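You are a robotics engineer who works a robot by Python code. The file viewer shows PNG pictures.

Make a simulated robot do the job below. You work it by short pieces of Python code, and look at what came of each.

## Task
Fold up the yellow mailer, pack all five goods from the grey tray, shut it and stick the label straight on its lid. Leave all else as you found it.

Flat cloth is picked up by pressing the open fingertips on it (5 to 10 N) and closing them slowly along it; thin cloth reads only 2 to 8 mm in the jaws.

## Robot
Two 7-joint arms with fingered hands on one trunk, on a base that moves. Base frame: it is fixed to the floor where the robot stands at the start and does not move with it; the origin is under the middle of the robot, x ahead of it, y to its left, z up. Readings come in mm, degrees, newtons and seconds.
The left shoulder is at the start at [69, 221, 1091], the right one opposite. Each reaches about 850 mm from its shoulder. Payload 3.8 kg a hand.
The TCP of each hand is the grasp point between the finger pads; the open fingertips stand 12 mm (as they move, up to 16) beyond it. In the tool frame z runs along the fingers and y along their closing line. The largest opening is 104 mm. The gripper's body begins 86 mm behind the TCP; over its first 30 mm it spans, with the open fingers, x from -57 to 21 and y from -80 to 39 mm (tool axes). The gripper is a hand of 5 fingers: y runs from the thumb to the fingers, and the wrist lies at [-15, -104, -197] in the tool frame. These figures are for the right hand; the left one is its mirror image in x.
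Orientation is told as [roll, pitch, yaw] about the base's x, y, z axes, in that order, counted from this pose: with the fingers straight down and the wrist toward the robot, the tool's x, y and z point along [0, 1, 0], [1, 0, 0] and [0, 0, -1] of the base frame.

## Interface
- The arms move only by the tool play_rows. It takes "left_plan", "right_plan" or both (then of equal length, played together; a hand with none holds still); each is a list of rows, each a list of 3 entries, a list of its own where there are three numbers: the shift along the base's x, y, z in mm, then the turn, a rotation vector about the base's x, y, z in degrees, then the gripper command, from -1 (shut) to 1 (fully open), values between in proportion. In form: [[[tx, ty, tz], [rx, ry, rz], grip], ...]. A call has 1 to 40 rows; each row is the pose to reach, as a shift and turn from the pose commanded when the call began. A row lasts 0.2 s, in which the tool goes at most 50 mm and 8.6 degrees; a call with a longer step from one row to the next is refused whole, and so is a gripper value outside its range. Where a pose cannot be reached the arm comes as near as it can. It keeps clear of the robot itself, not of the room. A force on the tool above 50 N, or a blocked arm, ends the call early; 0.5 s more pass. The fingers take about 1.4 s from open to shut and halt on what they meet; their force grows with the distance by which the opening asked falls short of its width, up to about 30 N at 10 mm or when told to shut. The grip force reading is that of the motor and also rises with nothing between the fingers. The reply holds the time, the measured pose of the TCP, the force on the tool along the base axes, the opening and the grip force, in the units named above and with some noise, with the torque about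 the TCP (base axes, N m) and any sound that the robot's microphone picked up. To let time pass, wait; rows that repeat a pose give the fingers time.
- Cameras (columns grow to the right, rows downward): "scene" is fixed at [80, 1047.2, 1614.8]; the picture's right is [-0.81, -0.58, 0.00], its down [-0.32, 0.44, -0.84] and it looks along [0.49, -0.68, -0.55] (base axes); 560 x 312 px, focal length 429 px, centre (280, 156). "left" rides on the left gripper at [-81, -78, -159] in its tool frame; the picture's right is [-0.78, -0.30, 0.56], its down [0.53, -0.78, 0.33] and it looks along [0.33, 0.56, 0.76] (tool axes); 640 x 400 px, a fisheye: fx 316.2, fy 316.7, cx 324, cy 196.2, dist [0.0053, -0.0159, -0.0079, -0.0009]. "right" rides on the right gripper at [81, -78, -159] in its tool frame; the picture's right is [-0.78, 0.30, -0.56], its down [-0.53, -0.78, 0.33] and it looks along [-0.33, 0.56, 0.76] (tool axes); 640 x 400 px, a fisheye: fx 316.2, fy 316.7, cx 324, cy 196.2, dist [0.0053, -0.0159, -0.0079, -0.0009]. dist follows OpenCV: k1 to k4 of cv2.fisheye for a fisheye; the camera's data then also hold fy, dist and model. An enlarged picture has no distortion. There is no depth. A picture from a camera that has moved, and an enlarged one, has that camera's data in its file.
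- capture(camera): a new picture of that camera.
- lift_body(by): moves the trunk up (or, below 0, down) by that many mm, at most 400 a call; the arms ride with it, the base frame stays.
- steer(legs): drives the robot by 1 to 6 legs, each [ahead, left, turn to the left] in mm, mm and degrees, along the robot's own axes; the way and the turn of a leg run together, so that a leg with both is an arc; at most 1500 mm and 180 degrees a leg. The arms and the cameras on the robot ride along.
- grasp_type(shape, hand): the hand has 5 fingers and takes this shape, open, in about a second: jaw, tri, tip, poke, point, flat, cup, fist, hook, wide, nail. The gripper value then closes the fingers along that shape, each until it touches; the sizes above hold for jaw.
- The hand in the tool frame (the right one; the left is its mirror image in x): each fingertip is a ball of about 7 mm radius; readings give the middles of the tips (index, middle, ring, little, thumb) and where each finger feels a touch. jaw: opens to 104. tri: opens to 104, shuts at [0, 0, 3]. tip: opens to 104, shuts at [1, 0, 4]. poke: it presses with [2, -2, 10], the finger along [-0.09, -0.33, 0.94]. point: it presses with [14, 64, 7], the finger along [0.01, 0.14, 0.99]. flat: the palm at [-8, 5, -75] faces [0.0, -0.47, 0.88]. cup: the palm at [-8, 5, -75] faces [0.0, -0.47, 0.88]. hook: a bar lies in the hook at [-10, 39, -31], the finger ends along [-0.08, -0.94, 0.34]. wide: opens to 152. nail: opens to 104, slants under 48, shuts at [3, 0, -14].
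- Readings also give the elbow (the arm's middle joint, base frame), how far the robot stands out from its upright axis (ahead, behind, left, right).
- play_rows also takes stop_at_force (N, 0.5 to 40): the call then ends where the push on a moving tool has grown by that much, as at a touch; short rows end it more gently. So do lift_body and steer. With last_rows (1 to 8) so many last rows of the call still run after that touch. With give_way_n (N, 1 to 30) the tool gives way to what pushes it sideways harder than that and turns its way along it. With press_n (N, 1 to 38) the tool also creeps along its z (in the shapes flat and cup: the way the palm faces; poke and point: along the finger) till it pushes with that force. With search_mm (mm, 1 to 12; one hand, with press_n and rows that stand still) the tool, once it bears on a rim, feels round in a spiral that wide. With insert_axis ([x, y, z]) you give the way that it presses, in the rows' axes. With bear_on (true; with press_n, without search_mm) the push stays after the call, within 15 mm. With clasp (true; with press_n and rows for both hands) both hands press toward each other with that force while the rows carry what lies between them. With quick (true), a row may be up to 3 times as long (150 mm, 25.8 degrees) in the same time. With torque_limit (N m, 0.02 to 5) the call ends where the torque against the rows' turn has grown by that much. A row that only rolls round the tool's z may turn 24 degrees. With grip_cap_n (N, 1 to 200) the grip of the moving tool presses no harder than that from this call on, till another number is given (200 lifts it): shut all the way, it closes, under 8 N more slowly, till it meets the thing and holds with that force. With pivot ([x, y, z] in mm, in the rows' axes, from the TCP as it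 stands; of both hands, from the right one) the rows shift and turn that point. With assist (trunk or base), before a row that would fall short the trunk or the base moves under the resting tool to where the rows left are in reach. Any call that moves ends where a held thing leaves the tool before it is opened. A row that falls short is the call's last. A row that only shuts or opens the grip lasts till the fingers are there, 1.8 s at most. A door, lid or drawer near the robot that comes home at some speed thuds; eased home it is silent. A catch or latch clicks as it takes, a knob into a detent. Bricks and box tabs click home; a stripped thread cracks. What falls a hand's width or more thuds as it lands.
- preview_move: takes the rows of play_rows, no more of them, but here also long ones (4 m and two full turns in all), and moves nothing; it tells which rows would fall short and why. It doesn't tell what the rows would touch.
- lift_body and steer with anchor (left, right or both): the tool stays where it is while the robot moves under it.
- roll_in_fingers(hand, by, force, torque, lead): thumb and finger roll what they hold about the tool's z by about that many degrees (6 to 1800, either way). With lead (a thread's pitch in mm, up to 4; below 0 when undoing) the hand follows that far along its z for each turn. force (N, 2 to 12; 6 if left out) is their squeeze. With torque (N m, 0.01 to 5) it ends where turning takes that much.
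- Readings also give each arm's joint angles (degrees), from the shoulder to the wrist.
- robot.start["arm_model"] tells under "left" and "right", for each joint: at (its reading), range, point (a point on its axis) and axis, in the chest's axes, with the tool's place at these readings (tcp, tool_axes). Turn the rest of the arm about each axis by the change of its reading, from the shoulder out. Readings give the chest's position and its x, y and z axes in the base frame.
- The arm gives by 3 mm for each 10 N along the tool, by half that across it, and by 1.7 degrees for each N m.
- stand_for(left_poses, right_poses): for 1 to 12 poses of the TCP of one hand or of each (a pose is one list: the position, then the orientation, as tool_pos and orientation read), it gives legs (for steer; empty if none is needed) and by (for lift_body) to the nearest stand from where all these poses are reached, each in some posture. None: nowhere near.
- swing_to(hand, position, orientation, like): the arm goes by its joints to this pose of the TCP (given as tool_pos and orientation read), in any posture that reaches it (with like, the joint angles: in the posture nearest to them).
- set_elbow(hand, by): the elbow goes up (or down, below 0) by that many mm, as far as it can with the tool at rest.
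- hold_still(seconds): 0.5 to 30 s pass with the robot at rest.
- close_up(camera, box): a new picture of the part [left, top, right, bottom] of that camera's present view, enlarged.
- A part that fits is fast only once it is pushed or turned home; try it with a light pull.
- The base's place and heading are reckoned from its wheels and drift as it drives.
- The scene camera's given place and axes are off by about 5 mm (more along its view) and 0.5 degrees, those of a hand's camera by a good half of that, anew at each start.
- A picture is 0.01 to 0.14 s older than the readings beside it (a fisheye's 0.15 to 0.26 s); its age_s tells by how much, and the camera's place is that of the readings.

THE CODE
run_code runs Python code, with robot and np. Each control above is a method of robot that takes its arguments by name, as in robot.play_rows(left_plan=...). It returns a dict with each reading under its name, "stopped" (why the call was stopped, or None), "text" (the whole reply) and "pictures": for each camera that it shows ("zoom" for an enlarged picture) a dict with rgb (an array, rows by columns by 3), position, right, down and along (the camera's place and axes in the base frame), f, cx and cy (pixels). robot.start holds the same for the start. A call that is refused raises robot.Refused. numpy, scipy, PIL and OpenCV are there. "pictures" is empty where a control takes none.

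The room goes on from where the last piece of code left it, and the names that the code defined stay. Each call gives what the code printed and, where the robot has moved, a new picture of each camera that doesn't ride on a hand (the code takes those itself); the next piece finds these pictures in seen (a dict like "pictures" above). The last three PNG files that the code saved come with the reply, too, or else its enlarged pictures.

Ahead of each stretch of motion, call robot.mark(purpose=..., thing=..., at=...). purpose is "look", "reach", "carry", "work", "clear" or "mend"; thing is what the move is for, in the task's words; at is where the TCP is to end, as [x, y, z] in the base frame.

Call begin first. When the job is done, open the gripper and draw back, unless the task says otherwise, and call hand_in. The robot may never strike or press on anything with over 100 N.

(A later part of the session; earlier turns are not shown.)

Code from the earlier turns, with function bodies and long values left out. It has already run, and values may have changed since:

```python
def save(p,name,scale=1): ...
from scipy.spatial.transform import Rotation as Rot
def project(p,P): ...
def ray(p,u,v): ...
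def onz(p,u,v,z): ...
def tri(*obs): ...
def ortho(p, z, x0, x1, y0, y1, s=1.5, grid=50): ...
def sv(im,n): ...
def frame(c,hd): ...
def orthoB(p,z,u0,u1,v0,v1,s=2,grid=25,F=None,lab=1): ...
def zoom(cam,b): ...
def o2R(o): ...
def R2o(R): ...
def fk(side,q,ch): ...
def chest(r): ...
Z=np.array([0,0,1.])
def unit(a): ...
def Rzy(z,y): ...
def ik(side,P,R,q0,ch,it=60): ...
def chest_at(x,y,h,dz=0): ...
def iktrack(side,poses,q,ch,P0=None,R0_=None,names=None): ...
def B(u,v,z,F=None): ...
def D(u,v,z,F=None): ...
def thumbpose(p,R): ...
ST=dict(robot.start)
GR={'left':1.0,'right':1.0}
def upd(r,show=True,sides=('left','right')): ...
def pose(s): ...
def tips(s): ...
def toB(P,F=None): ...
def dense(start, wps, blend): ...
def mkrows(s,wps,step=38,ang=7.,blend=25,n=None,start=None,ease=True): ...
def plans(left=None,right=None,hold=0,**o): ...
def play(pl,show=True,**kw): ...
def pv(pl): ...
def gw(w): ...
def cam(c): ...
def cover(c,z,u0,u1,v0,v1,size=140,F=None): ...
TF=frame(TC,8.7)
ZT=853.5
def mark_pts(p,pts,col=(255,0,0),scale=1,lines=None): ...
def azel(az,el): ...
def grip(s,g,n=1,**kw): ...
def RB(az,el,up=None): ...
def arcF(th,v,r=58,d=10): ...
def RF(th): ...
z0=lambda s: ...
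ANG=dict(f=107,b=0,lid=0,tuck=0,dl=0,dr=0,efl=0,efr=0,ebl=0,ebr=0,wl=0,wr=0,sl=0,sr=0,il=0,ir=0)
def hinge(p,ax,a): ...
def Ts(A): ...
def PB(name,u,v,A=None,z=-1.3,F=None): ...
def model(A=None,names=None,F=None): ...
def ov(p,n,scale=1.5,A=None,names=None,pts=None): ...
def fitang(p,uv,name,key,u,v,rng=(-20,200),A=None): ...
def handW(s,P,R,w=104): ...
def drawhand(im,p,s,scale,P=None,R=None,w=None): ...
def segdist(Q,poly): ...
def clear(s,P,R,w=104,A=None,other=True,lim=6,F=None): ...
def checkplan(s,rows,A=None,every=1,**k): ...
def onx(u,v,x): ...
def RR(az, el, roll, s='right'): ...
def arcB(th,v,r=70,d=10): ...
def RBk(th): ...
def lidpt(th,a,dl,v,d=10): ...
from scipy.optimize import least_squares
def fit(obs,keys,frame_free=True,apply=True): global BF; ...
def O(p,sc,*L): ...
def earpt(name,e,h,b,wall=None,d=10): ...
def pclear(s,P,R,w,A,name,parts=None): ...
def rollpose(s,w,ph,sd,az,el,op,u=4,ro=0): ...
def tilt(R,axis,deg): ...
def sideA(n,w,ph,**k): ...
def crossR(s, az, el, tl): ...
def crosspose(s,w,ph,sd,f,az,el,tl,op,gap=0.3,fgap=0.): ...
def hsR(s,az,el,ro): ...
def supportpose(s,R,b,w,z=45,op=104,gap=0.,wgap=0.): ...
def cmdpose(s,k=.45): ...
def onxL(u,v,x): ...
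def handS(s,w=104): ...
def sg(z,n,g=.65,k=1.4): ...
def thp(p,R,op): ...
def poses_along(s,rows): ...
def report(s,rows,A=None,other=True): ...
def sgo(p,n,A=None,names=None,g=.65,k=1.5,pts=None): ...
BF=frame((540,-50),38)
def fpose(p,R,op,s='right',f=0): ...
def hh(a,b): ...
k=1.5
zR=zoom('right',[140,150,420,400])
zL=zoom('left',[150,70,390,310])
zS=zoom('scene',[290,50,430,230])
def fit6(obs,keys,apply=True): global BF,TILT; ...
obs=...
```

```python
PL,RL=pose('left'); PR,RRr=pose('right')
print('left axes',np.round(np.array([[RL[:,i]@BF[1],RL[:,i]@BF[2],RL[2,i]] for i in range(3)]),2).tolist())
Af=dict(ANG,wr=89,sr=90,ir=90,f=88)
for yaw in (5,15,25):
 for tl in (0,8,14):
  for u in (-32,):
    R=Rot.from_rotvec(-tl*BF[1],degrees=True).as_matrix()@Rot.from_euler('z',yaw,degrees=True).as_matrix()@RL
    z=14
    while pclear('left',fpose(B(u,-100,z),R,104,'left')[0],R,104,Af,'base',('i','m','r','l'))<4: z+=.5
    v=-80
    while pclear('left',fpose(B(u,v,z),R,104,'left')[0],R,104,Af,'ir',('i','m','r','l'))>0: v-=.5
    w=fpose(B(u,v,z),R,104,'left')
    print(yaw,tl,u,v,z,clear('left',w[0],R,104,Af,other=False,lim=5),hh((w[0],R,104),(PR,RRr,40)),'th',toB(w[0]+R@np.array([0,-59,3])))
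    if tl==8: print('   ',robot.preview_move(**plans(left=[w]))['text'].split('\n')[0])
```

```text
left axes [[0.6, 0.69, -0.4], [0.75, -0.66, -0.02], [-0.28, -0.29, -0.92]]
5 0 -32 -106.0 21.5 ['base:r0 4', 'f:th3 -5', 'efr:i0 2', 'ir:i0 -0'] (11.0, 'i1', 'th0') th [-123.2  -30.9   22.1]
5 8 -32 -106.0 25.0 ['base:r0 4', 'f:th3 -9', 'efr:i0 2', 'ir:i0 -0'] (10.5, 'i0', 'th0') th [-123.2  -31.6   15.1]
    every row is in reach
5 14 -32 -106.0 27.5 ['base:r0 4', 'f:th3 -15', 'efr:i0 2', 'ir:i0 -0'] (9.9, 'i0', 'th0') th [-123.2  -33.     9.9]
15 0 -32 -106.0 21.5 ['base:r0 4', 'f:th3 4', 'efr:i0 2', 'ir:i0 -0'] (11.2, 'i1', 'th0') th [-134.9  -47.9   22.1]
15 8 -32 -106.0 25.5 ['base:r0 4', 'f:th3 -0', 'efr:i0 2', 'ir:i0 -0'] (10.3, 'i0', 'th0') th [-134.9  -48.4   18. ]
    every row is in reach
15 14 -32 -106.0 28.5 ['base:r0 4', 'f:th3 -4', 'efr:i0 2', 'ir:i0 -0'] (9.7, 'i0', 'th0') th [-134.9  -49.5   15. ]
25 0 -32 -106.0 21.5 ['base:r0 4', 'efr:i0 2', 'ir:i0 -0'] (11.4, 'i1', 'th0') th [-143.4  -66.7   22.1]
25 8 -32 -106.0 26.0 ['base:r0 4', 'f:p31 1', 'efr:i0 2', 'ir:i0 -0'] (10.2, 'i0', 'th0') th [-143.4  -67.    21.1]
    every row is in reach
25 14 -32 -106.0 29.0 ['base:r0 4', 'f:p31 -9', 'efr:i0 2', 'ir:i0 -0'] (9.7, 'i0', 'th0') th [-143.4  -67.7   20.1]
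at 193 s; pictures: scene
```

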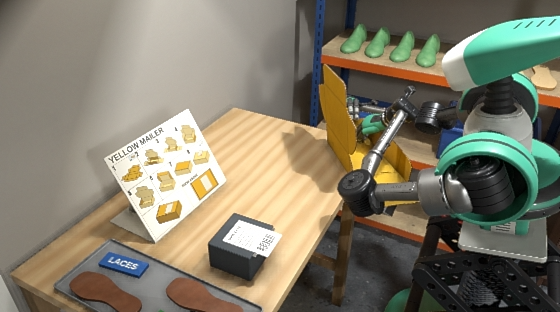

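```python
RL3=Rot.from_rotvec(-3*BF[1],degrees=True).as_matrix()@Rot.from_euler('z',13,degrees=True).as_matrix()@RL
wl=[fpose(B(-30,-102,22.5),RL3,104,'left'),fpose(B(-29,-113,22.5),RL3,104,'left')]
pl=plans(left=wl,ang=5,step=6,blend=3,start=cmdpose('left'))
report('left',pl['left_plan'],Af)
robot.mark(purpose='work',thing='right inner wall of the mailer',at=wl[-1][0].tolist())
r=play(pl,stop_at_force=9)
def state():
    for s in ('left','right'):
        print(s,toB(tips(s)).tolist()); P,R=pose(s); F=np.array(ST[s+'_wrist_force']); print('  F(box axes)',np.round([F@BF[1],F@BF[2],F[2]],1))
        for i,t in enumerate(r.get(s+'_touch') or []):
            if t: print('  touch',i,toB(P+R@np.array(t)))
state()
pL=cam('left'); zR=zoom('right',[140,150,420,400]); sg(pL,'a.png'); sgo(zR,'b.png',names=['wr','ir','f'])
```

```text
0 65 ['base:r0 3', 'f:th3 -1', 'efr:i1 4', 'ir:i0 1', 'TABLE:r0 6', 'HAND:i3-i0 18'] [[-56, -104, 21], [-46, -92, 14], [-113, -50, 21]]
1 79 ['base:r0 3', 'f:th3 -1', 'efr:i0 4', 'ir:i0 1', 'TABLE:r0 6', 'HAND:i1-th0 17'] [[-47, -104, 21], [-38, -92, 14], [-119, -45, 21]]
2 92 ['base:r0 3', 'f:th3 -1', 'efr:i0 5', 'ir:i0 2', 'TABLE:r0 6', 'HAND:i1-th0 15'] [[-38, -104, 22], [-30, -90, 15], [-125, -42, 20]]
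3 104 ['base:r0 4', 'f:th3 -1', 'efr:i0 3', 'ir:i0 1', 'HAND:i0-th0 12'] [[-30, -105, 22], [-22, -92, 15], [-130, -43, 20]]
4 104 ['base:r0 4', 'f:th3 -1', 'efr:i0 -2', 'wr:i0 1', 'ir:i0 -5', 'HAND:i0-th0 7'] [[-29, -110, 22], [-22, -97, 15], [-130, -49, 20]]
5 104 ['base:r0 4', 'f:th3 -2', 'efr:i0 -5', 'wr:i0 -1', 'ir:i0 -7', 'HAND:i1-th0 4'] [[-29, -113, 22], [-22, -100, 15], [-130, -51, 20]]
t 194.6 stopped: None | left joints allow a turn about the tool's z of: [360.0, -70.0]
  L [541.2, -153.9, 879.0] [-26.2, -0.8, 17.9] F [-6.0, 4.8, 3.8] w 96.5 g 0.0 elb [415. 234. 984.] q [79, -3, -83, 105, 25, -95, 115]
     left_touch [[-6.7, 64.5, 7.4], None, None, None, [2.2, -26.0, -64.2]]
  R [613.3, -151.4, 912.9] [25.3, -69.5, 97.3] F [5.6, -5.9, 12.7] w 38.6 g 0.1 elb [ 412. -330.  919.] q [52, 35, -23, 50, 149, -116, -77]
     right_touch [None, [-11.6, 21.9, 2.3], [-28.6, 24.6, 5.4], None, [3.6, -33.0, 12.4]]
left [[-25.7, -105.5, 25.7], [-19.5, -96.6, 18.2], [-10.6, -82.8, 15.0], [-2.4, -60.7, 24.1], [-128.3, -48.0, 23.5]]
  F(box axes) [-0.7  7.6  3.8]
  touch 0 [ -22.3 -114.1   22.7]
  touch 4 [-84.5 -36.4  81.8]
right [[-21.7, -113.6, 84.2], [-6.8, -117.3, 81.3], [9.8, -125.1, 79.9], [22.2, -139.7, 84.3], [-28.5, -131.7, 31.2]]
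  F(box axes) [-0.3 -8.1 12.7]
  touch 1 [  -6.6 -120.4   77.4]
  touch 2 [  10.9 -121.    76.5]
  touch 4 [ -31.1 -122.3   25.1]
at 196 s; pictures: scene, a.png, b.png
```

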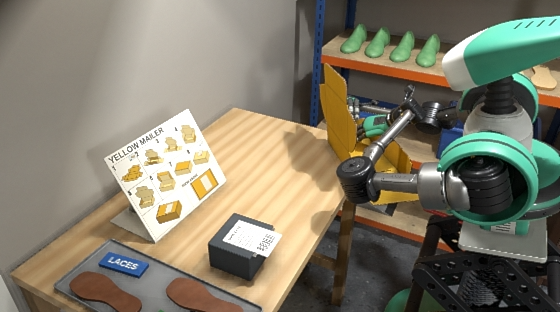

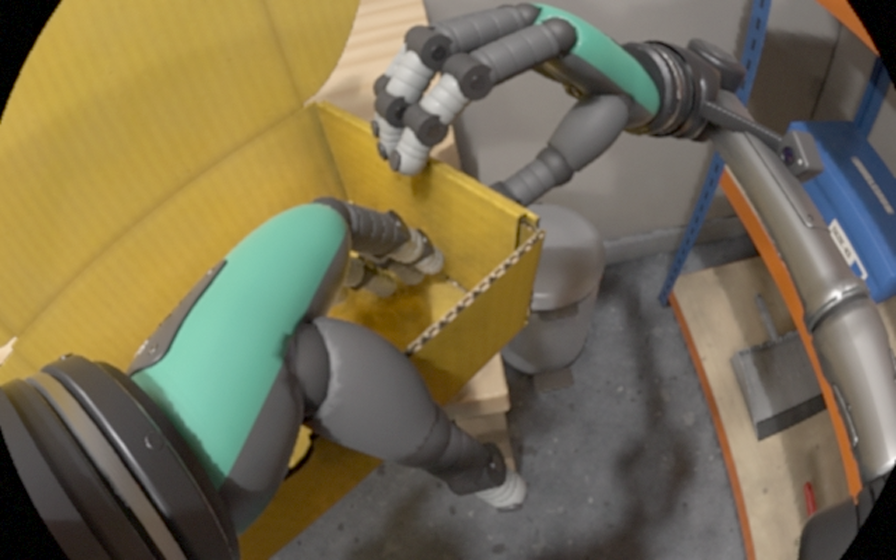

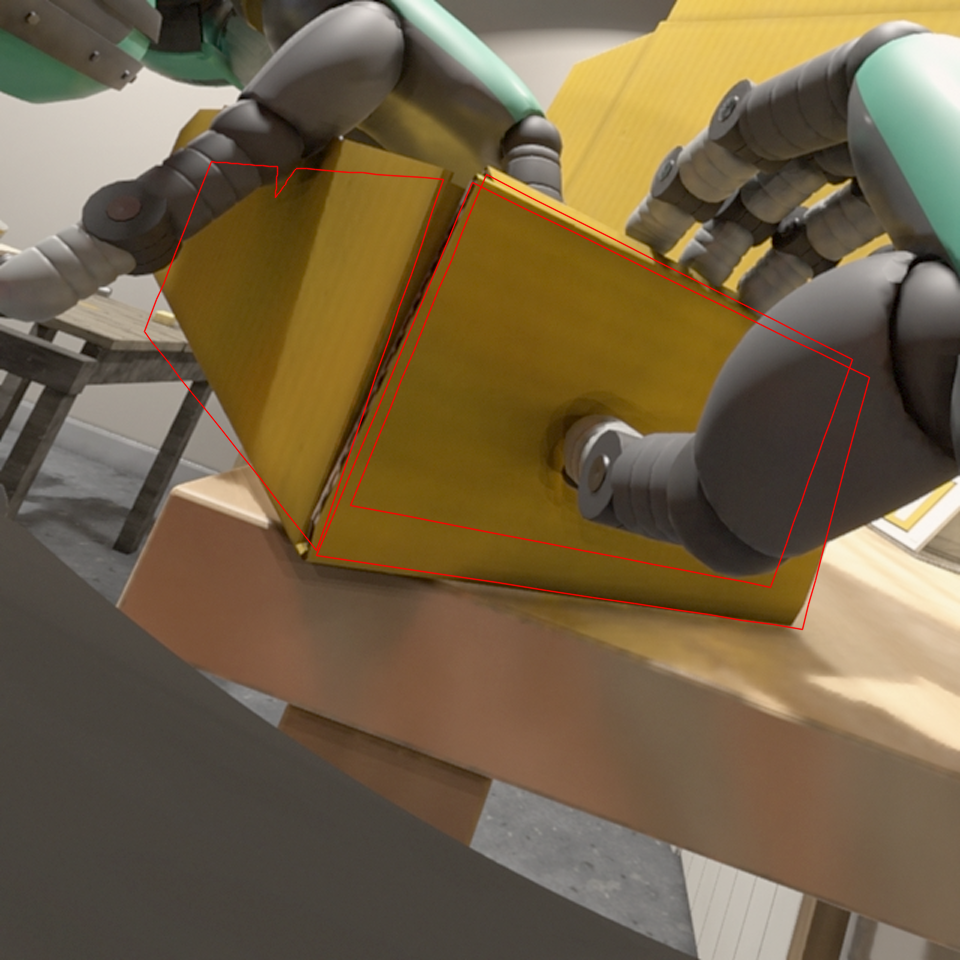

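```python
z1=zoom('left',[280,130,400,250]); sg(z1,'a.png',k=1.5,g=.6)
z2=zoom('left',[300,175,360,235]); sg(z2,'b.png',k=1.5,g=.6)
```

```text
at 197 s; pictures: a.png, b.png
```

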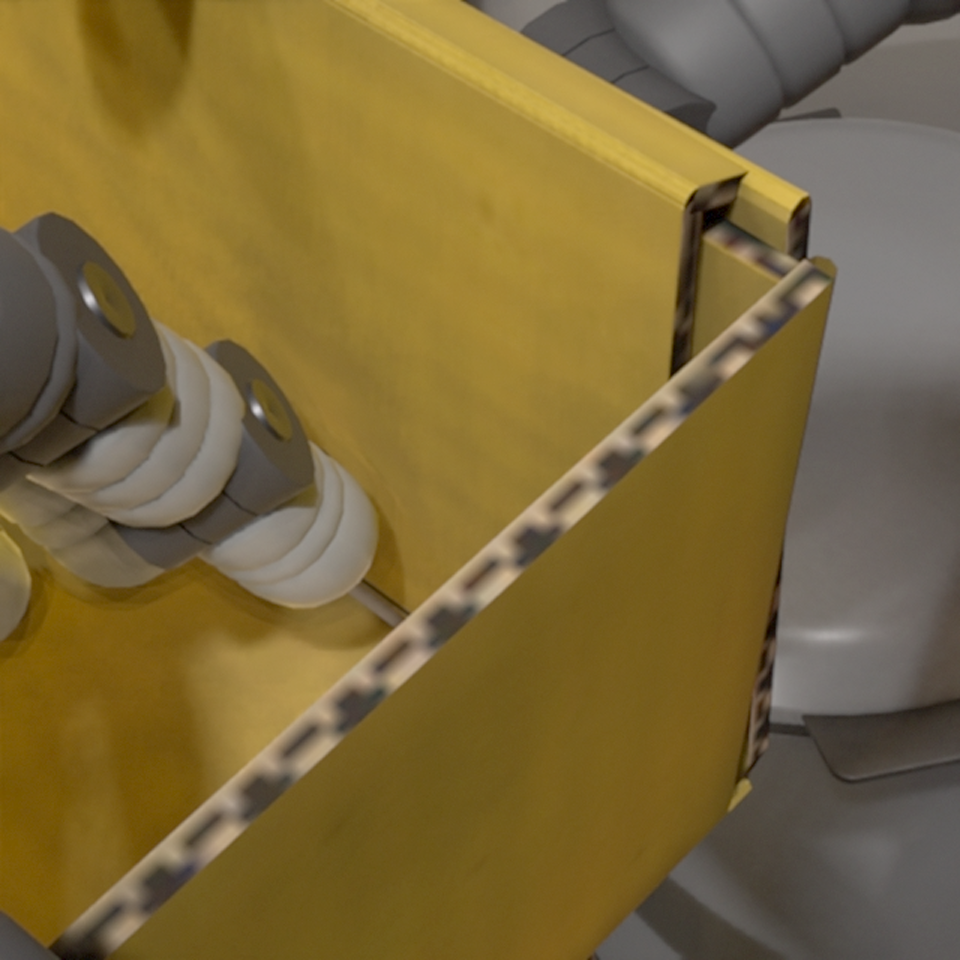

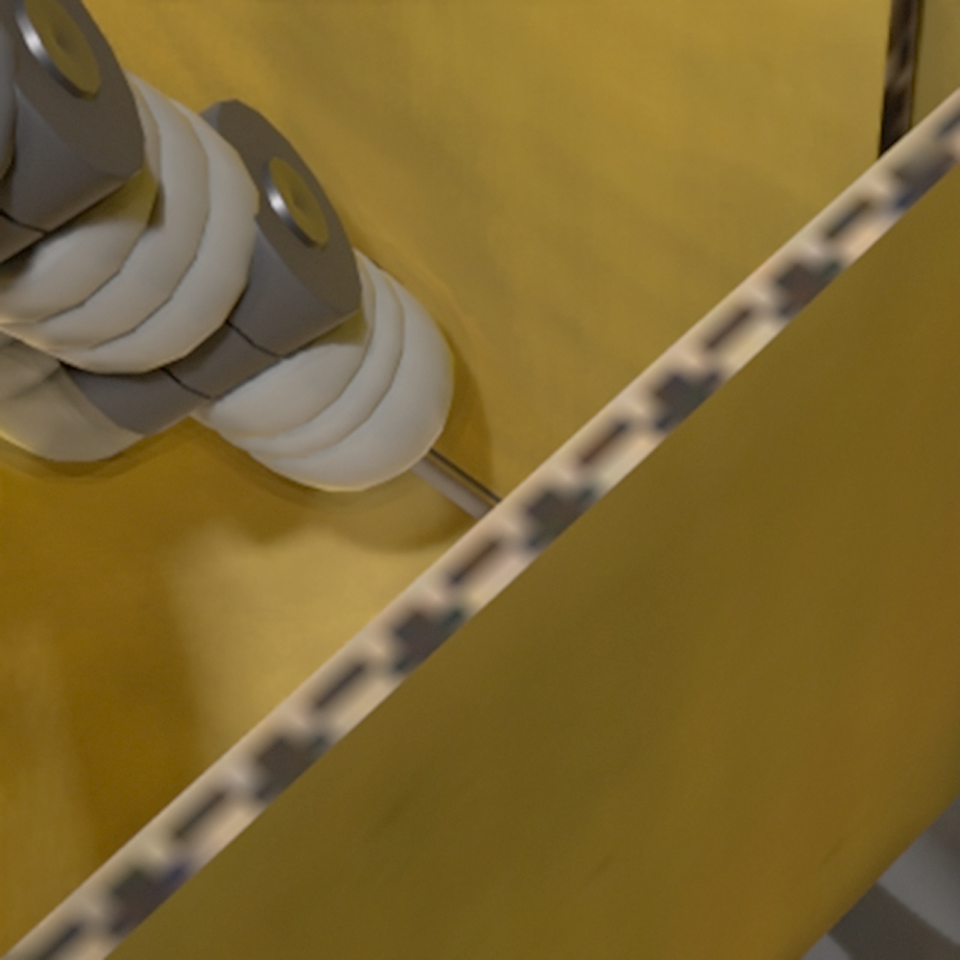

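```python
d=D(0,2,-14)
robot.mark(purpose='work',thing='top of the right inner wall',at=(pose('right')[0]+d).tolist())
r=play({'right_plan':[[(d*t).tolist(),[0,0,0],GR['right']] for t in np.linspace(.125,1,8)]},stop_at_force=18)
print(r['text'])
state()
z1=zoom('left',[260,110,400,250]); sg(z1,'a.png',k=1.5,g=.6); zR=zoom('right',[140,150,420,400]); sg(zR,'b.png',k=1.5)
```

```text
t 199.5 stopped: stopped in row 8 (right hand): the force on the tool changed by as much as was asked; the commanded pose now lies on the row's line, as far along as the tool got | right joints allow a turn about the tool's z of: [220.0, 0.0] / stopped in row 8 (right hand): the force on the tool changed by as much as was asked; the commanded pose now lies on the row's line, as far along as the tool got
  L [540.4, -156.1, 877.1] [-26.1, -0.4, 18.3] F [-5.8, -1.5, 1.8] w 96.8 g 0.1 elb [417. 230. 981.] q [79, -4, -83, 105, 25, -95, 116]
     left_touch [[-10.0, 55.8, 10.5], None, [31.3, 64.6, 5.6], None, [-1.1, -23.7, -68.0]]
  R [615.3, -150.4, 911.7] [19.5, -71.0, 102.7] F [0.8, 0.6, 14.0] w 40.5 g 0.1 elb [ 418. -336.  931.] q [55, 37, -32, 49, 155, -116, -82]
     right_touch [None, [-11.6, 20.1, 1.9], [-27.6, 21.9, 2.3], None, [3.8, -31.6, 11.0]]
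time_s: 199.5
left_tool_pos: [540.4, -156.1, 877.1]
left_orientation: [-26.1, -0.4, 18.3]
left_wrist_force: [-5.8, -1.5, 1.8]
left_wrist_torque: [0.14, -0.02, 0.16]
left_width: 96.8
left_grasp_force: 0.1
left_shape: jaw
left_fingertips: [[-7.0, 50.9, 4.3], [10.3, 58.7, 4.0], [26.4, 60.1, -0.3], [43.3, 57.1, -18.9], [0.1, -60.1, 1.2]]
left_touch: [[-10.0, 55.8, 10.5], -, [31.3, 64.6, 5.6], -, [-1.1, -23.7, -68.0]]
left_joint angles: [79.1, -3.6, -83.3, 104.8, 25.2, -95.2, 115.5]
left_elbow: [416.7, 230.4, 980.8]
right_tool_pos: [615.3, -150.4, 911.7]
right_orientation: [19.5, -71.0, 102.7]
right_wrist_force: [0.8, 0.6, 14.0]
right_wrist_torque: [0.19, -0.36, 0.03]
right_width: 40.5
right_grasp_force: 0.1
right_shape: jaw
right_fingertips: [[5.6, 26.8, 3.6], [-11.4, 24.1, 2.8], [-27.6, 25.0, -0.2], [-42.9, 29.3, -12.3], [1.1, -31.0, 3.4]]
right_touch: [-, [-11.6, 20.1, 1.9], [-27.6, 21.9, 2.3], -, [3.8, -31.6, 11.0]]
right_joint angles: [54.9, 37.0, -31.8, 48.8, 155.4, -115.9, -82.0]
right_elbow: [417.9, -335.5, 931.0]
right joints allow a turn about the tool's z of: [220.0, 0.0]
trunk travel left (down, up): [-175.0, 282.0]
robot x, y, heading: [107.9, 7.5, 8.8]
stands out: [621.0, 378.0, 311.0, 488.0]
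chest position: [135.6, 14.0, 1099.0]
chest axes: [[0.9678, 0.1475, -0.2042], [-0.1508, 0.9886, -0.0006], [0.2018, 0.0314, 0.9789]]
stopped in row 8 (right hand): the force on the tool changed by as much as was asked; the commanded pose now lies on the row's line, as far along as the tool got
left [[-35.7, -107.4, 23.2], [-21.5, -97.2, 15.9], [-12.7, -83.3, 12.7], [-4.7, -61.2, 21.9], [-130.6, -49.4, 22.1]]
  F(box axes) [-5.1  3.1  1.8]
  touch 0 [ -33.9 -114.5   19. ]
  touch 2 [ -7.9 -83.8   5.3]
  touch 4 [-85.2 -39.9  85. ]
right [[-20.7, -114.3, 83.0], [-5.0, -120.1, 78.9], [10.2, -126.7, 78.9], [23.2, -140.5, 85.0], [-26.7, -131.4, 28.0]]
  F(box axes) [ 1.  -0.2 14. ]
  touch 1 [  -5.7 -122.    75.4]
  touch 2 [  10.1 -125.2   75.2]
  touch 4 [ -27.8 -123.8   25.4]
at 200 s; pictures: scene, a.png, b.png
```

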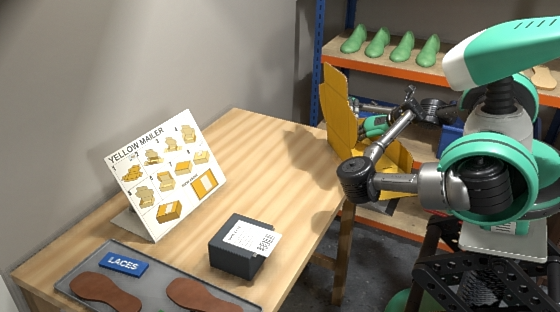

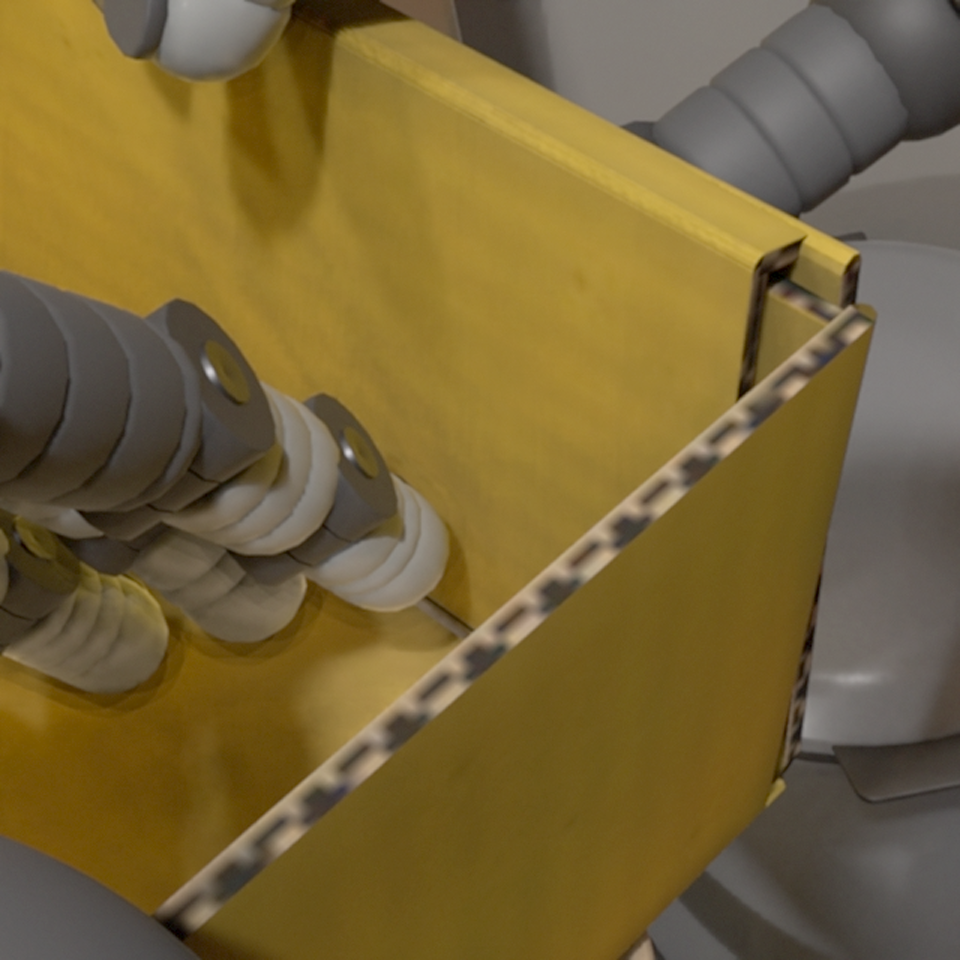

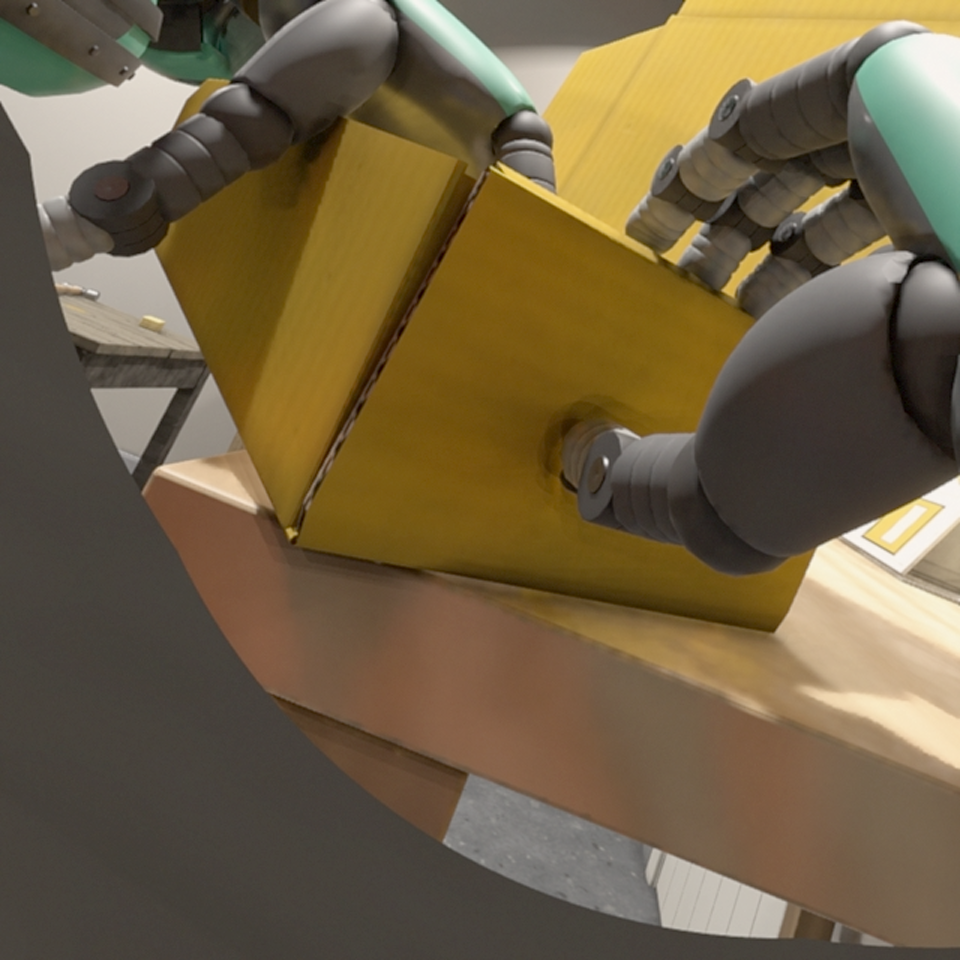

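```python
ch=chest(r); q0=np.array(ST['right_joint angles'])
for el,w in ((-32,18),(-40,12),(-50,8)):
  for az in (90,84):
    R=hsR('right',az,el,0)
    wp=fpose(B(-22,-113,84),R,w)
    print(el,w,az,'thumb',toB(wp[0]+R@np.array([0,-w/2-7,2.5])),'mid',toB(wp[0]+R@np.array([-11,w/2+7,4])),clear('right',wp[0],R,w,Af,lim=3))
    iktrack('right',[wp[:2]],q0,ch)
    print('   ',robot.preview_move(**plans(right=[wp]))['text'].split('\n')[0])
```

```text
-32 18 90 thumb [ -16.  -131.2   57.7] mid [  -5. -113.   84.] ['wr:th0 1', 'ir:m0 1', 'HAND:i0-i3 13']
0 q [  85.   48.  -85.   55.  164. -115. -103.] err 30 10 elb [ 444. -361. 1029.] wr [ 759. -302.  954.]
    right hand would fall short: row 2, 3, 4, 5 (row 2: joint 5, 6 at its end (1 is at the shoulder); short by 4.0 mm and 6.0 degrees; the last pose is in reach with the trunk moved by -100.0 mm; with assist the robot looks for a place from which the rows are in reach)
-32 18 84 thumb [ -17.9 -131.8   57.7] mid [  -5.1 -114.8   84. ] ['wr:th0 2', 'ir:m0 0', 'HAND:i0-i3 13']
0 q [  82.   47.  -82.   52.  164. -115. -102.] err 29 9 elb [ 443. -360. 1023.] wr [ 761. -319.  947.]
    right hand would fall short: row 2, 3, 4 (row 2: joint 5, 6 at its end (1 is at the shoulder); short by 4.0 mm and 4.0 degrees; the last pose is in reach with the trunk moved by -50.0 mm; with assist the robot looks for a place from which the rows are in reach)
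-40 12 90 thumb [ -16.  -130.9   65. ] mid [  -5. -113.   84.] ['wr:th0 1', 'ir:i0 1', 'HAND:i0-i3 13']
0 q [  94.   46.  -97.   54.  164. -115. -107.] err 27 9 elb [ 455. -353. 1057.] wr [ 770. -293.  983.]
    right hand would fall short: row 2, 3, 4, 5 (row 2: joint 5, 6 at its end (1 is at the shoulder); short by 4.0 mm and 6.0 degrees; the last pose is in reach with the trunk moved by -50.0 mm; with assist the robot looks for a place from which the rows are in reach)
-40 12 84 thumb [ -17.9 -131.4   65. ] mid [  -5.1 -114.8   84. ] ['wr:th0 1', 'ir:m0 0', 'HAND:i0-i3 13']
0 q [  82.   46.  -74.   53.  162. -115.  -99.] err 0 0 elb [ 446. -356. 1024.] wr [ 768. -305.  977.]
    every row is in reach
-50 8 90 thumb [ -16.  -130.8   71. ] mid [  -5. -113.   84.] ['wr:th0 1', 'ir:i0 1', 'HAND:i0-i3 13']
0 q [  94.   45.  -90.   54.  161. -115. -105.] err 0 0 elb [ 457. -350. 1062.] wr [ 776. -279. 1017.]
    every row is in reach
-50 8 84 thumb [ -17.9 -131.3   71. ] mid [  -5.1 -114.8   84. ] ['wr:th0 1', 'ir:m0 0', 'HAND:i0-i3 13']
0 q [  74.   46.  -52.   60.  143. -114.  -91.] err 0 0 elb [ 437. -359. 1004.] wr [ 760. -296. 1017.]
    every row is in reach
at 200 s; pictures: scene
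```

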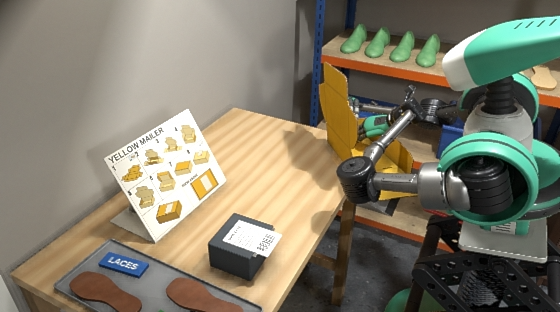

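```python
Ra=hsR('right',84,-26,5); Rb=hsR('right',83,-41,0)
wa=fpose(B(-22,-113,89),Ra,26); wb=fpose(B(-23,-111.5,88),Rb,11)
print(toB(wa[0]+Ra@np.array([0,-20,2.5])),toB(wb[0]+Rb@np.array([0,-12.5,2.5])))
pl=plans(right=[wa,wb],ang=6,step=12,blend=6,start=cmdpose('right'))
report('right',pl['right_plan'],dict(Af,sr=65,ir=115)); pv(pl)
```

```text
[ -21.5 -132.2   53.4] [ -19.2 -129.6   70.1]
0 37 ['wr:r0 0', 'ir:m0 -2', 'HAND:th0-i1 12'] [[-21, -114, 85], [-5, -117, 84], [-24, -132, 38]]
1 30 ['wr:th0 3', 'ir:m0 2', 'HAND:th0-i1 16'] [[-22, -114, 90], [-5, -117, 88], [-22, -133, 50]]
2 24 ['wr:th0 3', 'ir:m0 4', 'HAND:i0-i3 18'] [[-22, -113, 91], [-6, -116, 90], [-21, -133, 59]]
3 19 ['wr:th0 2', 'ir:m0 5', 'HAND:i0-i3 17'] [[-23, -113, 92], [-6, -115, 91], [-20, -132, 65]]
4 14 ['wr:th0 1', 'ir:m0 5', 'HAND:i0-i3 17'] [[-23, -112, 91], [-6, -115, 91], [-20, -131, 70]]
5 11 ['wr:th0 1', 'ir:m0 5', 'HAND:i0-i3 17'] [[-23, -112, 91], [-6, -115, 91], [-19, -131, 73]]
rows 6 right hand would fall short: row 2, 3 (row 2: joint 5, 6 at its end (1 is at the shoulder); short by 6.0 mm and 4.0 degrees; another posture of the arm reaches the last pose; with assist the robot looks for a place from which the rows are in reach)
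right fingertips at the last pose, as now bent (base frame): [[598.0, -135.0, 949.0], [612.0, -126.0, 947.0], [626.0, -118.0, 950.0], [643.0, -113.0, 960.0], [625.0, -162.0, 907.0]]
at 200 s; pictures: scene
```

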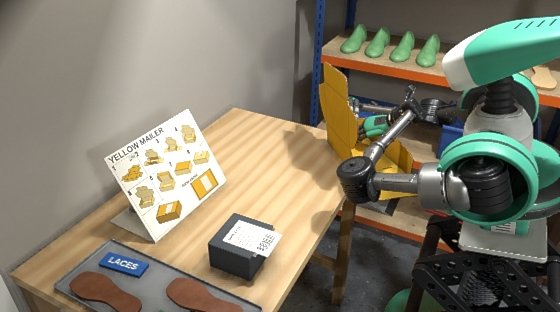

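```python
for azm,azb in ((80,81),(77,79),(75,77)):
    Ra=hsR('right',azm,-26,8); Rb=hsR('right',azb,-42,-1)
    wa=fpose(B(-21,-113,89),Ra,26); wb=fpose(B(-22,-111,87),Rb,11)
    print(toB(wa[0]+Ra@np.array([0,-20,2.5])),toB(wb[0]+Rb@np.array([0,-12.5,2.5])),toB(wb[0]+Rb@np.array([-11,12.5,4])))
    pl=plans(right=[wa,wb,(wb[0]-Z*12,Rb)],ang=6,step=12,blend=6,start=cmdpose('right')); print(robot.preview_move(**pl)['text'].split('\n')[0])
```

```text
[ -23.9 -131.9   53.3] [ -18.4 -129.6   69.5] [  -5.2 -113.5   87.2]
every row is in reach
[ -24.9 -131.7   53.3] [ -19.1 -129.7   69.5] [  -5.3 -114.    87.2]
every row is in reach
[ -25.6 -131.5   53.3] [ -19.7 -129.8   69.5] [  -5.4 -114.6   87.2]
every row is in reach
at 200 s; pictures: scene
```

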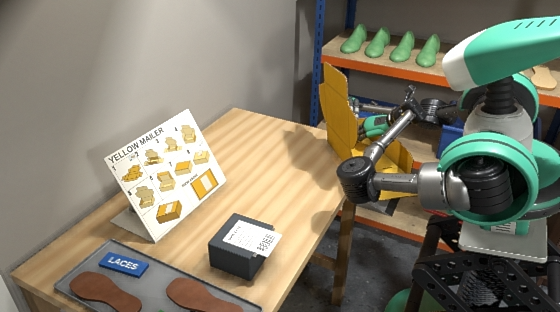

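```python
Ra=hsR('right',79,-26,8); Rb=hsR('right',81,-42,-1)
wa=fpose(B(-21,-112,89),Ra,26); wb=fpose(B(-22,-110,87),Rb,11)
pl=plans(right=[wa,wb],ang=6,step=12,blend=6,start=cmdpose('right'))
robot.mark(purpose='reach',thing='top of the right inner wall',at=wb[0].tolist())
r=play(pl); state()
zL=zoom('left',[200,40,400,240]); zR=zoom('right',[140,120,420,400]); sgo(zL,'a.png',names=['wr','ir','f','b']); sgo(zR,'b.png',names=['wr','ir','f'])
```

```text
t 201.9 stopped: stopped in row 5 (right hand): the held thing left the tool; the commanded pose is now the measured one | right joints allow a turn about the tool's z of: [240.0, 0.0] / stopped in row 5 (right hand): the held thing left the tool; the commanded pose is now the measured one
  L [541.1, -153.6, 875.6] [-26.2, -0.4, 18.3] F [-0.4, 1.0, 0.8] w 94.9 g 0.0 elb [413. 233. 984.] q [79, -3, -83, 105, 25, -95, 116]
     left_touch [[-10.3, 59.1, 10.0], None, None, None, None]
  R [616.4, -148.4, 928.8] [9.4, -57.1, 114.8] F [1.1, -0.5, 6.6] w 14.4 g 8.9 elb [ 421. -348.  954.] q [60, 41, -33, 56, 146, -114, -81]
     right_touch [None, [-11.3, 8.1, 7.8], None, None, [4.0, 5.5, 2.0]]
left [[-30.3, -106.0, 21.7], [-19.3, -95.9, 14.4], [-11.4, -82.2, 10.1], [-2.4, -59.9, 20.3], [-129.0, -48.4, 21.8]]
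  F(box axes) [0.4 1.  0.8]
  touch 0 [ -28.7 -114.8   18.1]
right [[-21.4, -116.1, 83.9], [-5.4, -120.6, 83.7], [10.7, -123.9, 89.4], [24.2, -137.4, 91.2], [-19.6, -127.3, 81.5]]
  F(box axes) [ 0.4 -1.1  6.6]
  touch 1 [  -4.9 -117.7   76.9]
  touch 4 [ -21.1 -120.4   79.2]
at 203 s; pictures: scene, a.png, b.png
```

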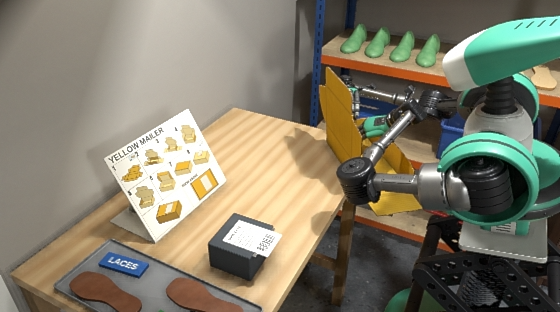

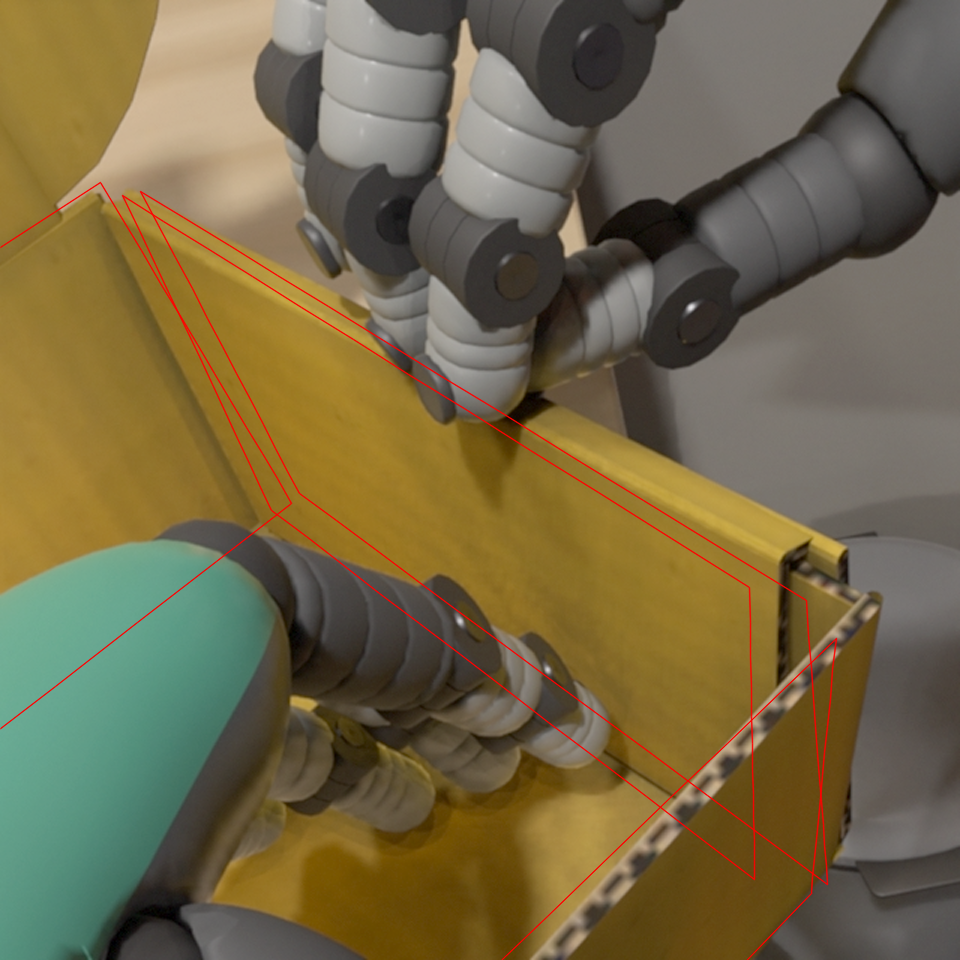

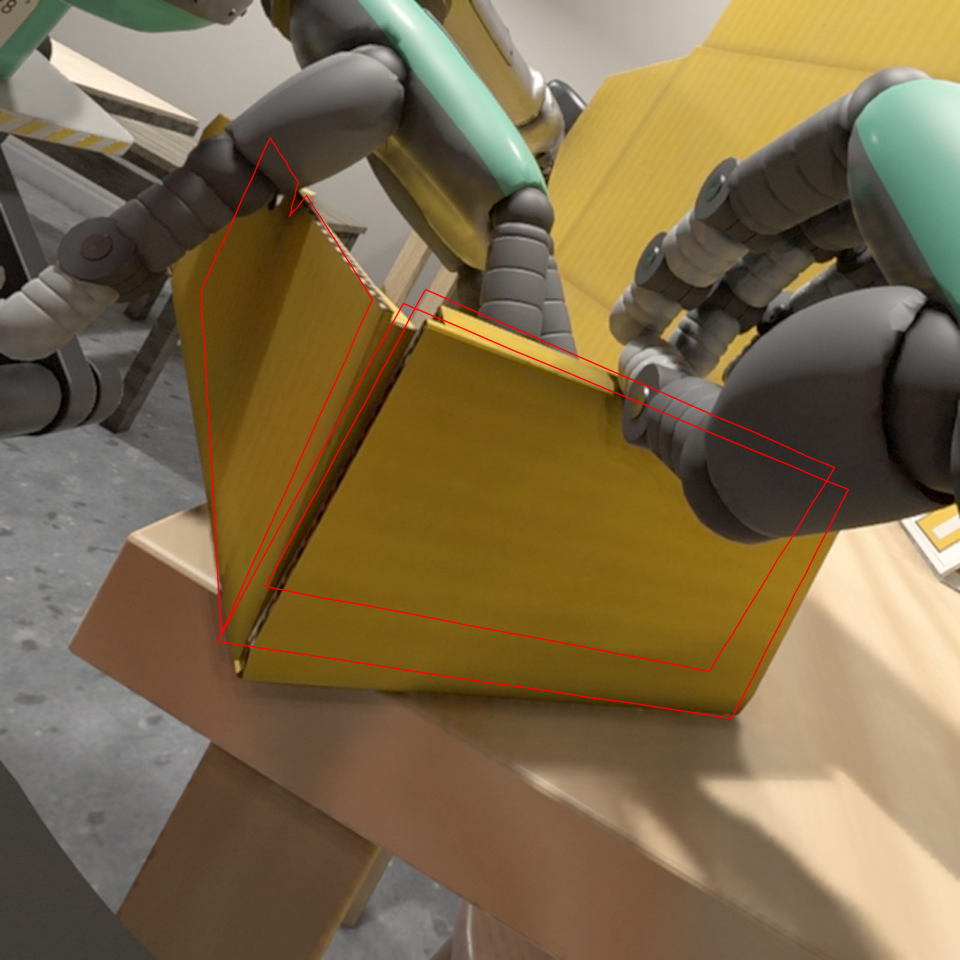

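```python
k=1.5
for nm,a,b in [('strip in front',(784,557),(441,307)),('outer top front',(845,548),(427,321)),('outer bottom front',(840,855),(243,675)),('front wall top',(878,598),(405,324))]:
    X,e=tri((zL,a[0]/k,a[1]/k),(zR,b[0]/k,b[1]/k)); print(nm,toB(X),e)
obs=O(zL,k,('wr',-75.5,-196,843,551),('wr',75.5,-196,133,192),('wr',-75.5,-120,841,850),('ir',-71,-202,786,559),('ir',71,-202,104,203),('b',149.5,-110,60,208,0),('f',-149,-117,874,598))+O(zR,k,('wr',-75.5,-196,428,321),('wr',75.5,-120,736,714,-2),('wr',-75.5,-120,243,674,-2),('ir',-71,-202,441,308),('f',-149,-117,403,324),('f',-149,-11,306,191),('f',-74.5,117,171,270,-2))
x=fit6(obs,['wr','sr','b','f'])
state()
for nm,a,b in [('strip in front',(784,557),(441,307)),('outer top front',(845,548),(427,321)),('outer bottom front',(840,855),(243,675)),('front wall top',(878,598),(405,324))]:
    X,e=tri((zL,a[0]/k,a[1]/k),(zR,b[0]/k,b[1]/k)); print(nm,toB(X),e)
print('centre in TF',toB(B(0,0,0),TF))
z2=zoom('left',[300,175,360,235]); sg(z2,'a.png',k=1.2,g=.6)
```

```text
strip in front [ -69.6 -120.7   77.1] [0.7, 0.7]
outer top front [ -73.4 -127.6   74.9] [0.6, 0.6]
outer bottom front [ -71.3 -126.8   -3.2] [1.4, 1.4]
front wall top [ -78.1 -126.7   71.8] [2.2, 2.2]
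frame [536.9 -53.3  49.9] dz,roll(u),pitch(v) [ 3.1  1.5 -0.3] {'wr': 91.9, 'sr': 64.8, 'b': 79.8, 'f': 86.0} res [0.7 1.6 0.8 1.5 1.  0.5 3.2 1.2 1.2 2.4 0.8 0.6 1.2 1. ]
left [[-31.7, -101.4, 21.7], [-20.0, -92.2, 14.4], [-11.2, -79.0, 10.1], [-0.6, -57.5, 20.3], [-126.1, -37.0, 21.8]]
  F(box axes) [0.5 1.  0.8]
  touch 0 [ -30.8 -110.4   18.1]
right [[-23.6, -112.2, 83.9], [-7.9, -117.8, 83.7], [7.8, -122.2, 89.4], [20.4, -136.6, 91.2], [-22.6, -123.4, 81.5]]
  F(box axes) [ 0.3 -1.2  6.6]
  touch 1 [  -7.3 -115.    76.9]
  touch 4 [ -23.6 -116.5   79.2]
strip in front [ -72.  -113.3   77.1] [0.7, 0.7]
outer top front [ -76.2 -119.9   74.9] [0.6, 0.6]
outer bottom front [ -74.2 -119.2   -3.2] [1.4, 1.4]
front wall top [ -80.9 -118.7   71.8] [2.2, 2.2]
centre in TF [ 18.6 118.    0. ]
at 205 s; pictures: a.png
```

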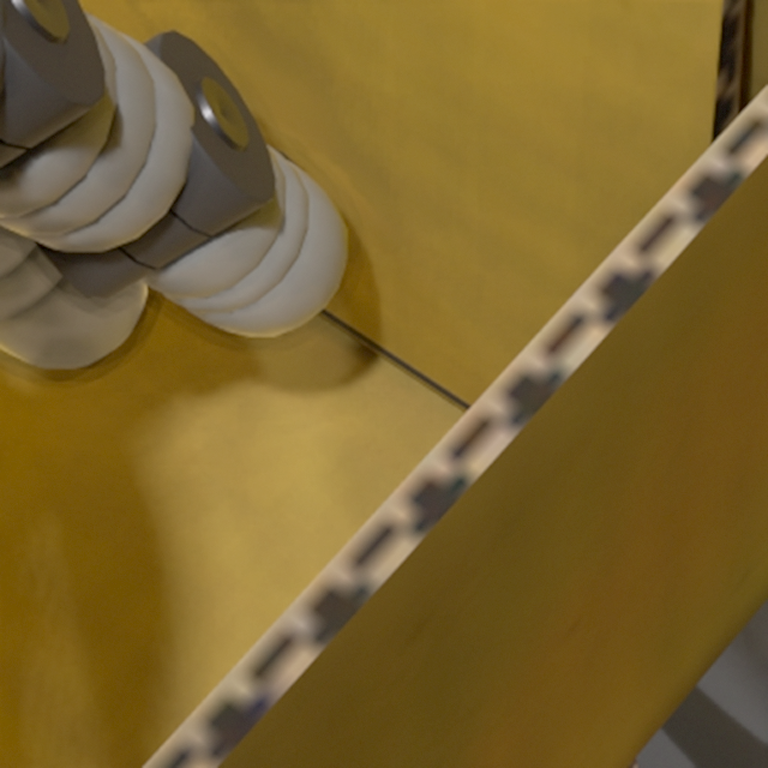

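```python
P,R=pose('right'); ft=np.array(ST['right_fingertips']); print(ft.tolist(),GR)
print('z axis',np.round([R[:,2]@BF[1],R[:,2]@BF[2],R[2,2]],2))
Rb=hsR('right',88,-64,0)
ref=(ft[0]+ft[1])/2
Pb=B(-15,-114.3,84)-Rb@ref
print(toB(Pb+ft@Rb.T).tolist())
pl=plans(right=[(Pb,Rb,-1)],ang=6,start=cmdpose('right'))
print(robot.preview_move(**pl)['text'].split('\n')[0]); report('right',pl['right_plan'])
```

```text
[[5.7, 11.6, 3.0], [-10.9, 12.2, 1.7], [-26.7, 18.5, -1.8], [-42.7, 15.8, -12.0], [1.2, 4.2, -4.7]] {'left': 1.0, 'right': -0.788}
z axis [ 0.2   0.82 -0.54]
[[-23.3, -114.0, 83.3], [-6.7, -114.6, 84.7], [9.2, -111.0, 90.6], [25.0, -118.5, 98.6], [-19.1, -124.2, 87.0]]
every row is in reach
0 10 ['efr:th0 1', 'wr:m0 -1', 'ir:m0 -2', 'HAND:i0-i3 16'] [[-24, -111, 84], [-7, -116, 83], [-23, -127, 65]]
1 8 ['efr:th0 3', 'wr:m0 -1', 'ir:i0 -2', 'HAND:i0-i3 17'] [[-24, -112, 83], [-7, -116, 82], [-22, -128, 67]]
2 6 ['efr:th0 4', 'wr:m0 -1', 'ir:i0 -3', 'HAND:i0-i3 17'] [[-24, -113, 83], [-7, -116, 82], [-22, -130, 70]]
3 5 ['wr:m0 -1', 'ir:i0 -3', 'HAND:i0-i3 18'] [[-24, -114, 83], [-7, -117, 82], [-20, -130, 72]]
4 3 ['wr:m0 -1', 'ir:i0 -2', 'HAND:i0-i3 19'] [[-24, -116, 82], [-7, -118, 82], [-20, -131, 74]]
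5 1 ['wr:i0 -1', 'ir:i0 -1', 'HAND:i0-i3 21'] [[-24, -118, 82], [-7, -119, 82], [-19, -132, 76]]
6 0 ['wr:i0 -1', 'ir:i0 -0', 'HAND:i0-i3 22'] [[-24, -119, 82], [-7, -119, 82], [-18, -132, 78]]
at 208 s; pictures: scene
```

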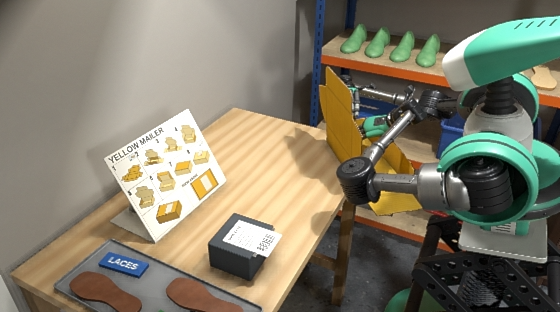

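```python
pl=plans(right=[(Pb,Rb,GR['right'])],ang=7,start=cmdpose('right'))
robot.mark(purpose='work',thing='top of the right inner wall',at=(Pb-Z*3).tolist())
r=play(pl); state()
zL=zoom('left',[200,40,400,240]); sg(zL,'a.png',k=1.3)
```

```text
t 210.2 stopped: None | right joints allow a turn about the tool's z of: [280.0, 0.0]
  L [540.8, -154.9, 875.7] [-26.2, -0.5, 18.2] F [-0.9, 0.9, 2.9] w 94.4 g 0.1 elb [418. 234. 980.] q [79, -3, -83, 105, 25, -95, 116]
     left_touch [[-9.6, 53.8, 11.4], None, [31.4, 64.0, 7.3], None, [3.4, -34.0, -55.7]]
  R [622.3, -149.6, 934.6] [0.7, -25.9, 137.9] F [1.4, -1.4, -1.5] w 11.0 g 0.0 elb [ 454. -357. 1046.] q [87, 46, -68, 63, 138, -115, -97]
     right_touch [None, None, None, None, [-0.1, -10.2, 6.1]]
left [[-37.3, -101.1, 20.8], [-21.2, -92.9, 14.6], [-12.4, -79.8, 10.3], [-1.8, -58.2, 20.5], [-127.2, -37.5, 21.8]]
  F(box axes) [0.1 1.3 2.9]
  touch 0 [ -36.5 -108.3   16.7]
  touch 2 [ -7.4 -80.9   2.3]
  touch 4 [-89.9 -26.8  70.4]
right [[-24.2, -113.6, 83.2], [-6.6, -114.4, 83.2], [8.6, -116.4, 87.4], [24.3, -120.2, 98.7], [-18.5, -139.8, 70.6]]
  F(box axes) [-0.2 -2.  -1.5]
  touch 4 [ -18.8 -133.8   71.2]
at 211 s; pictures: scene, a.png
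```

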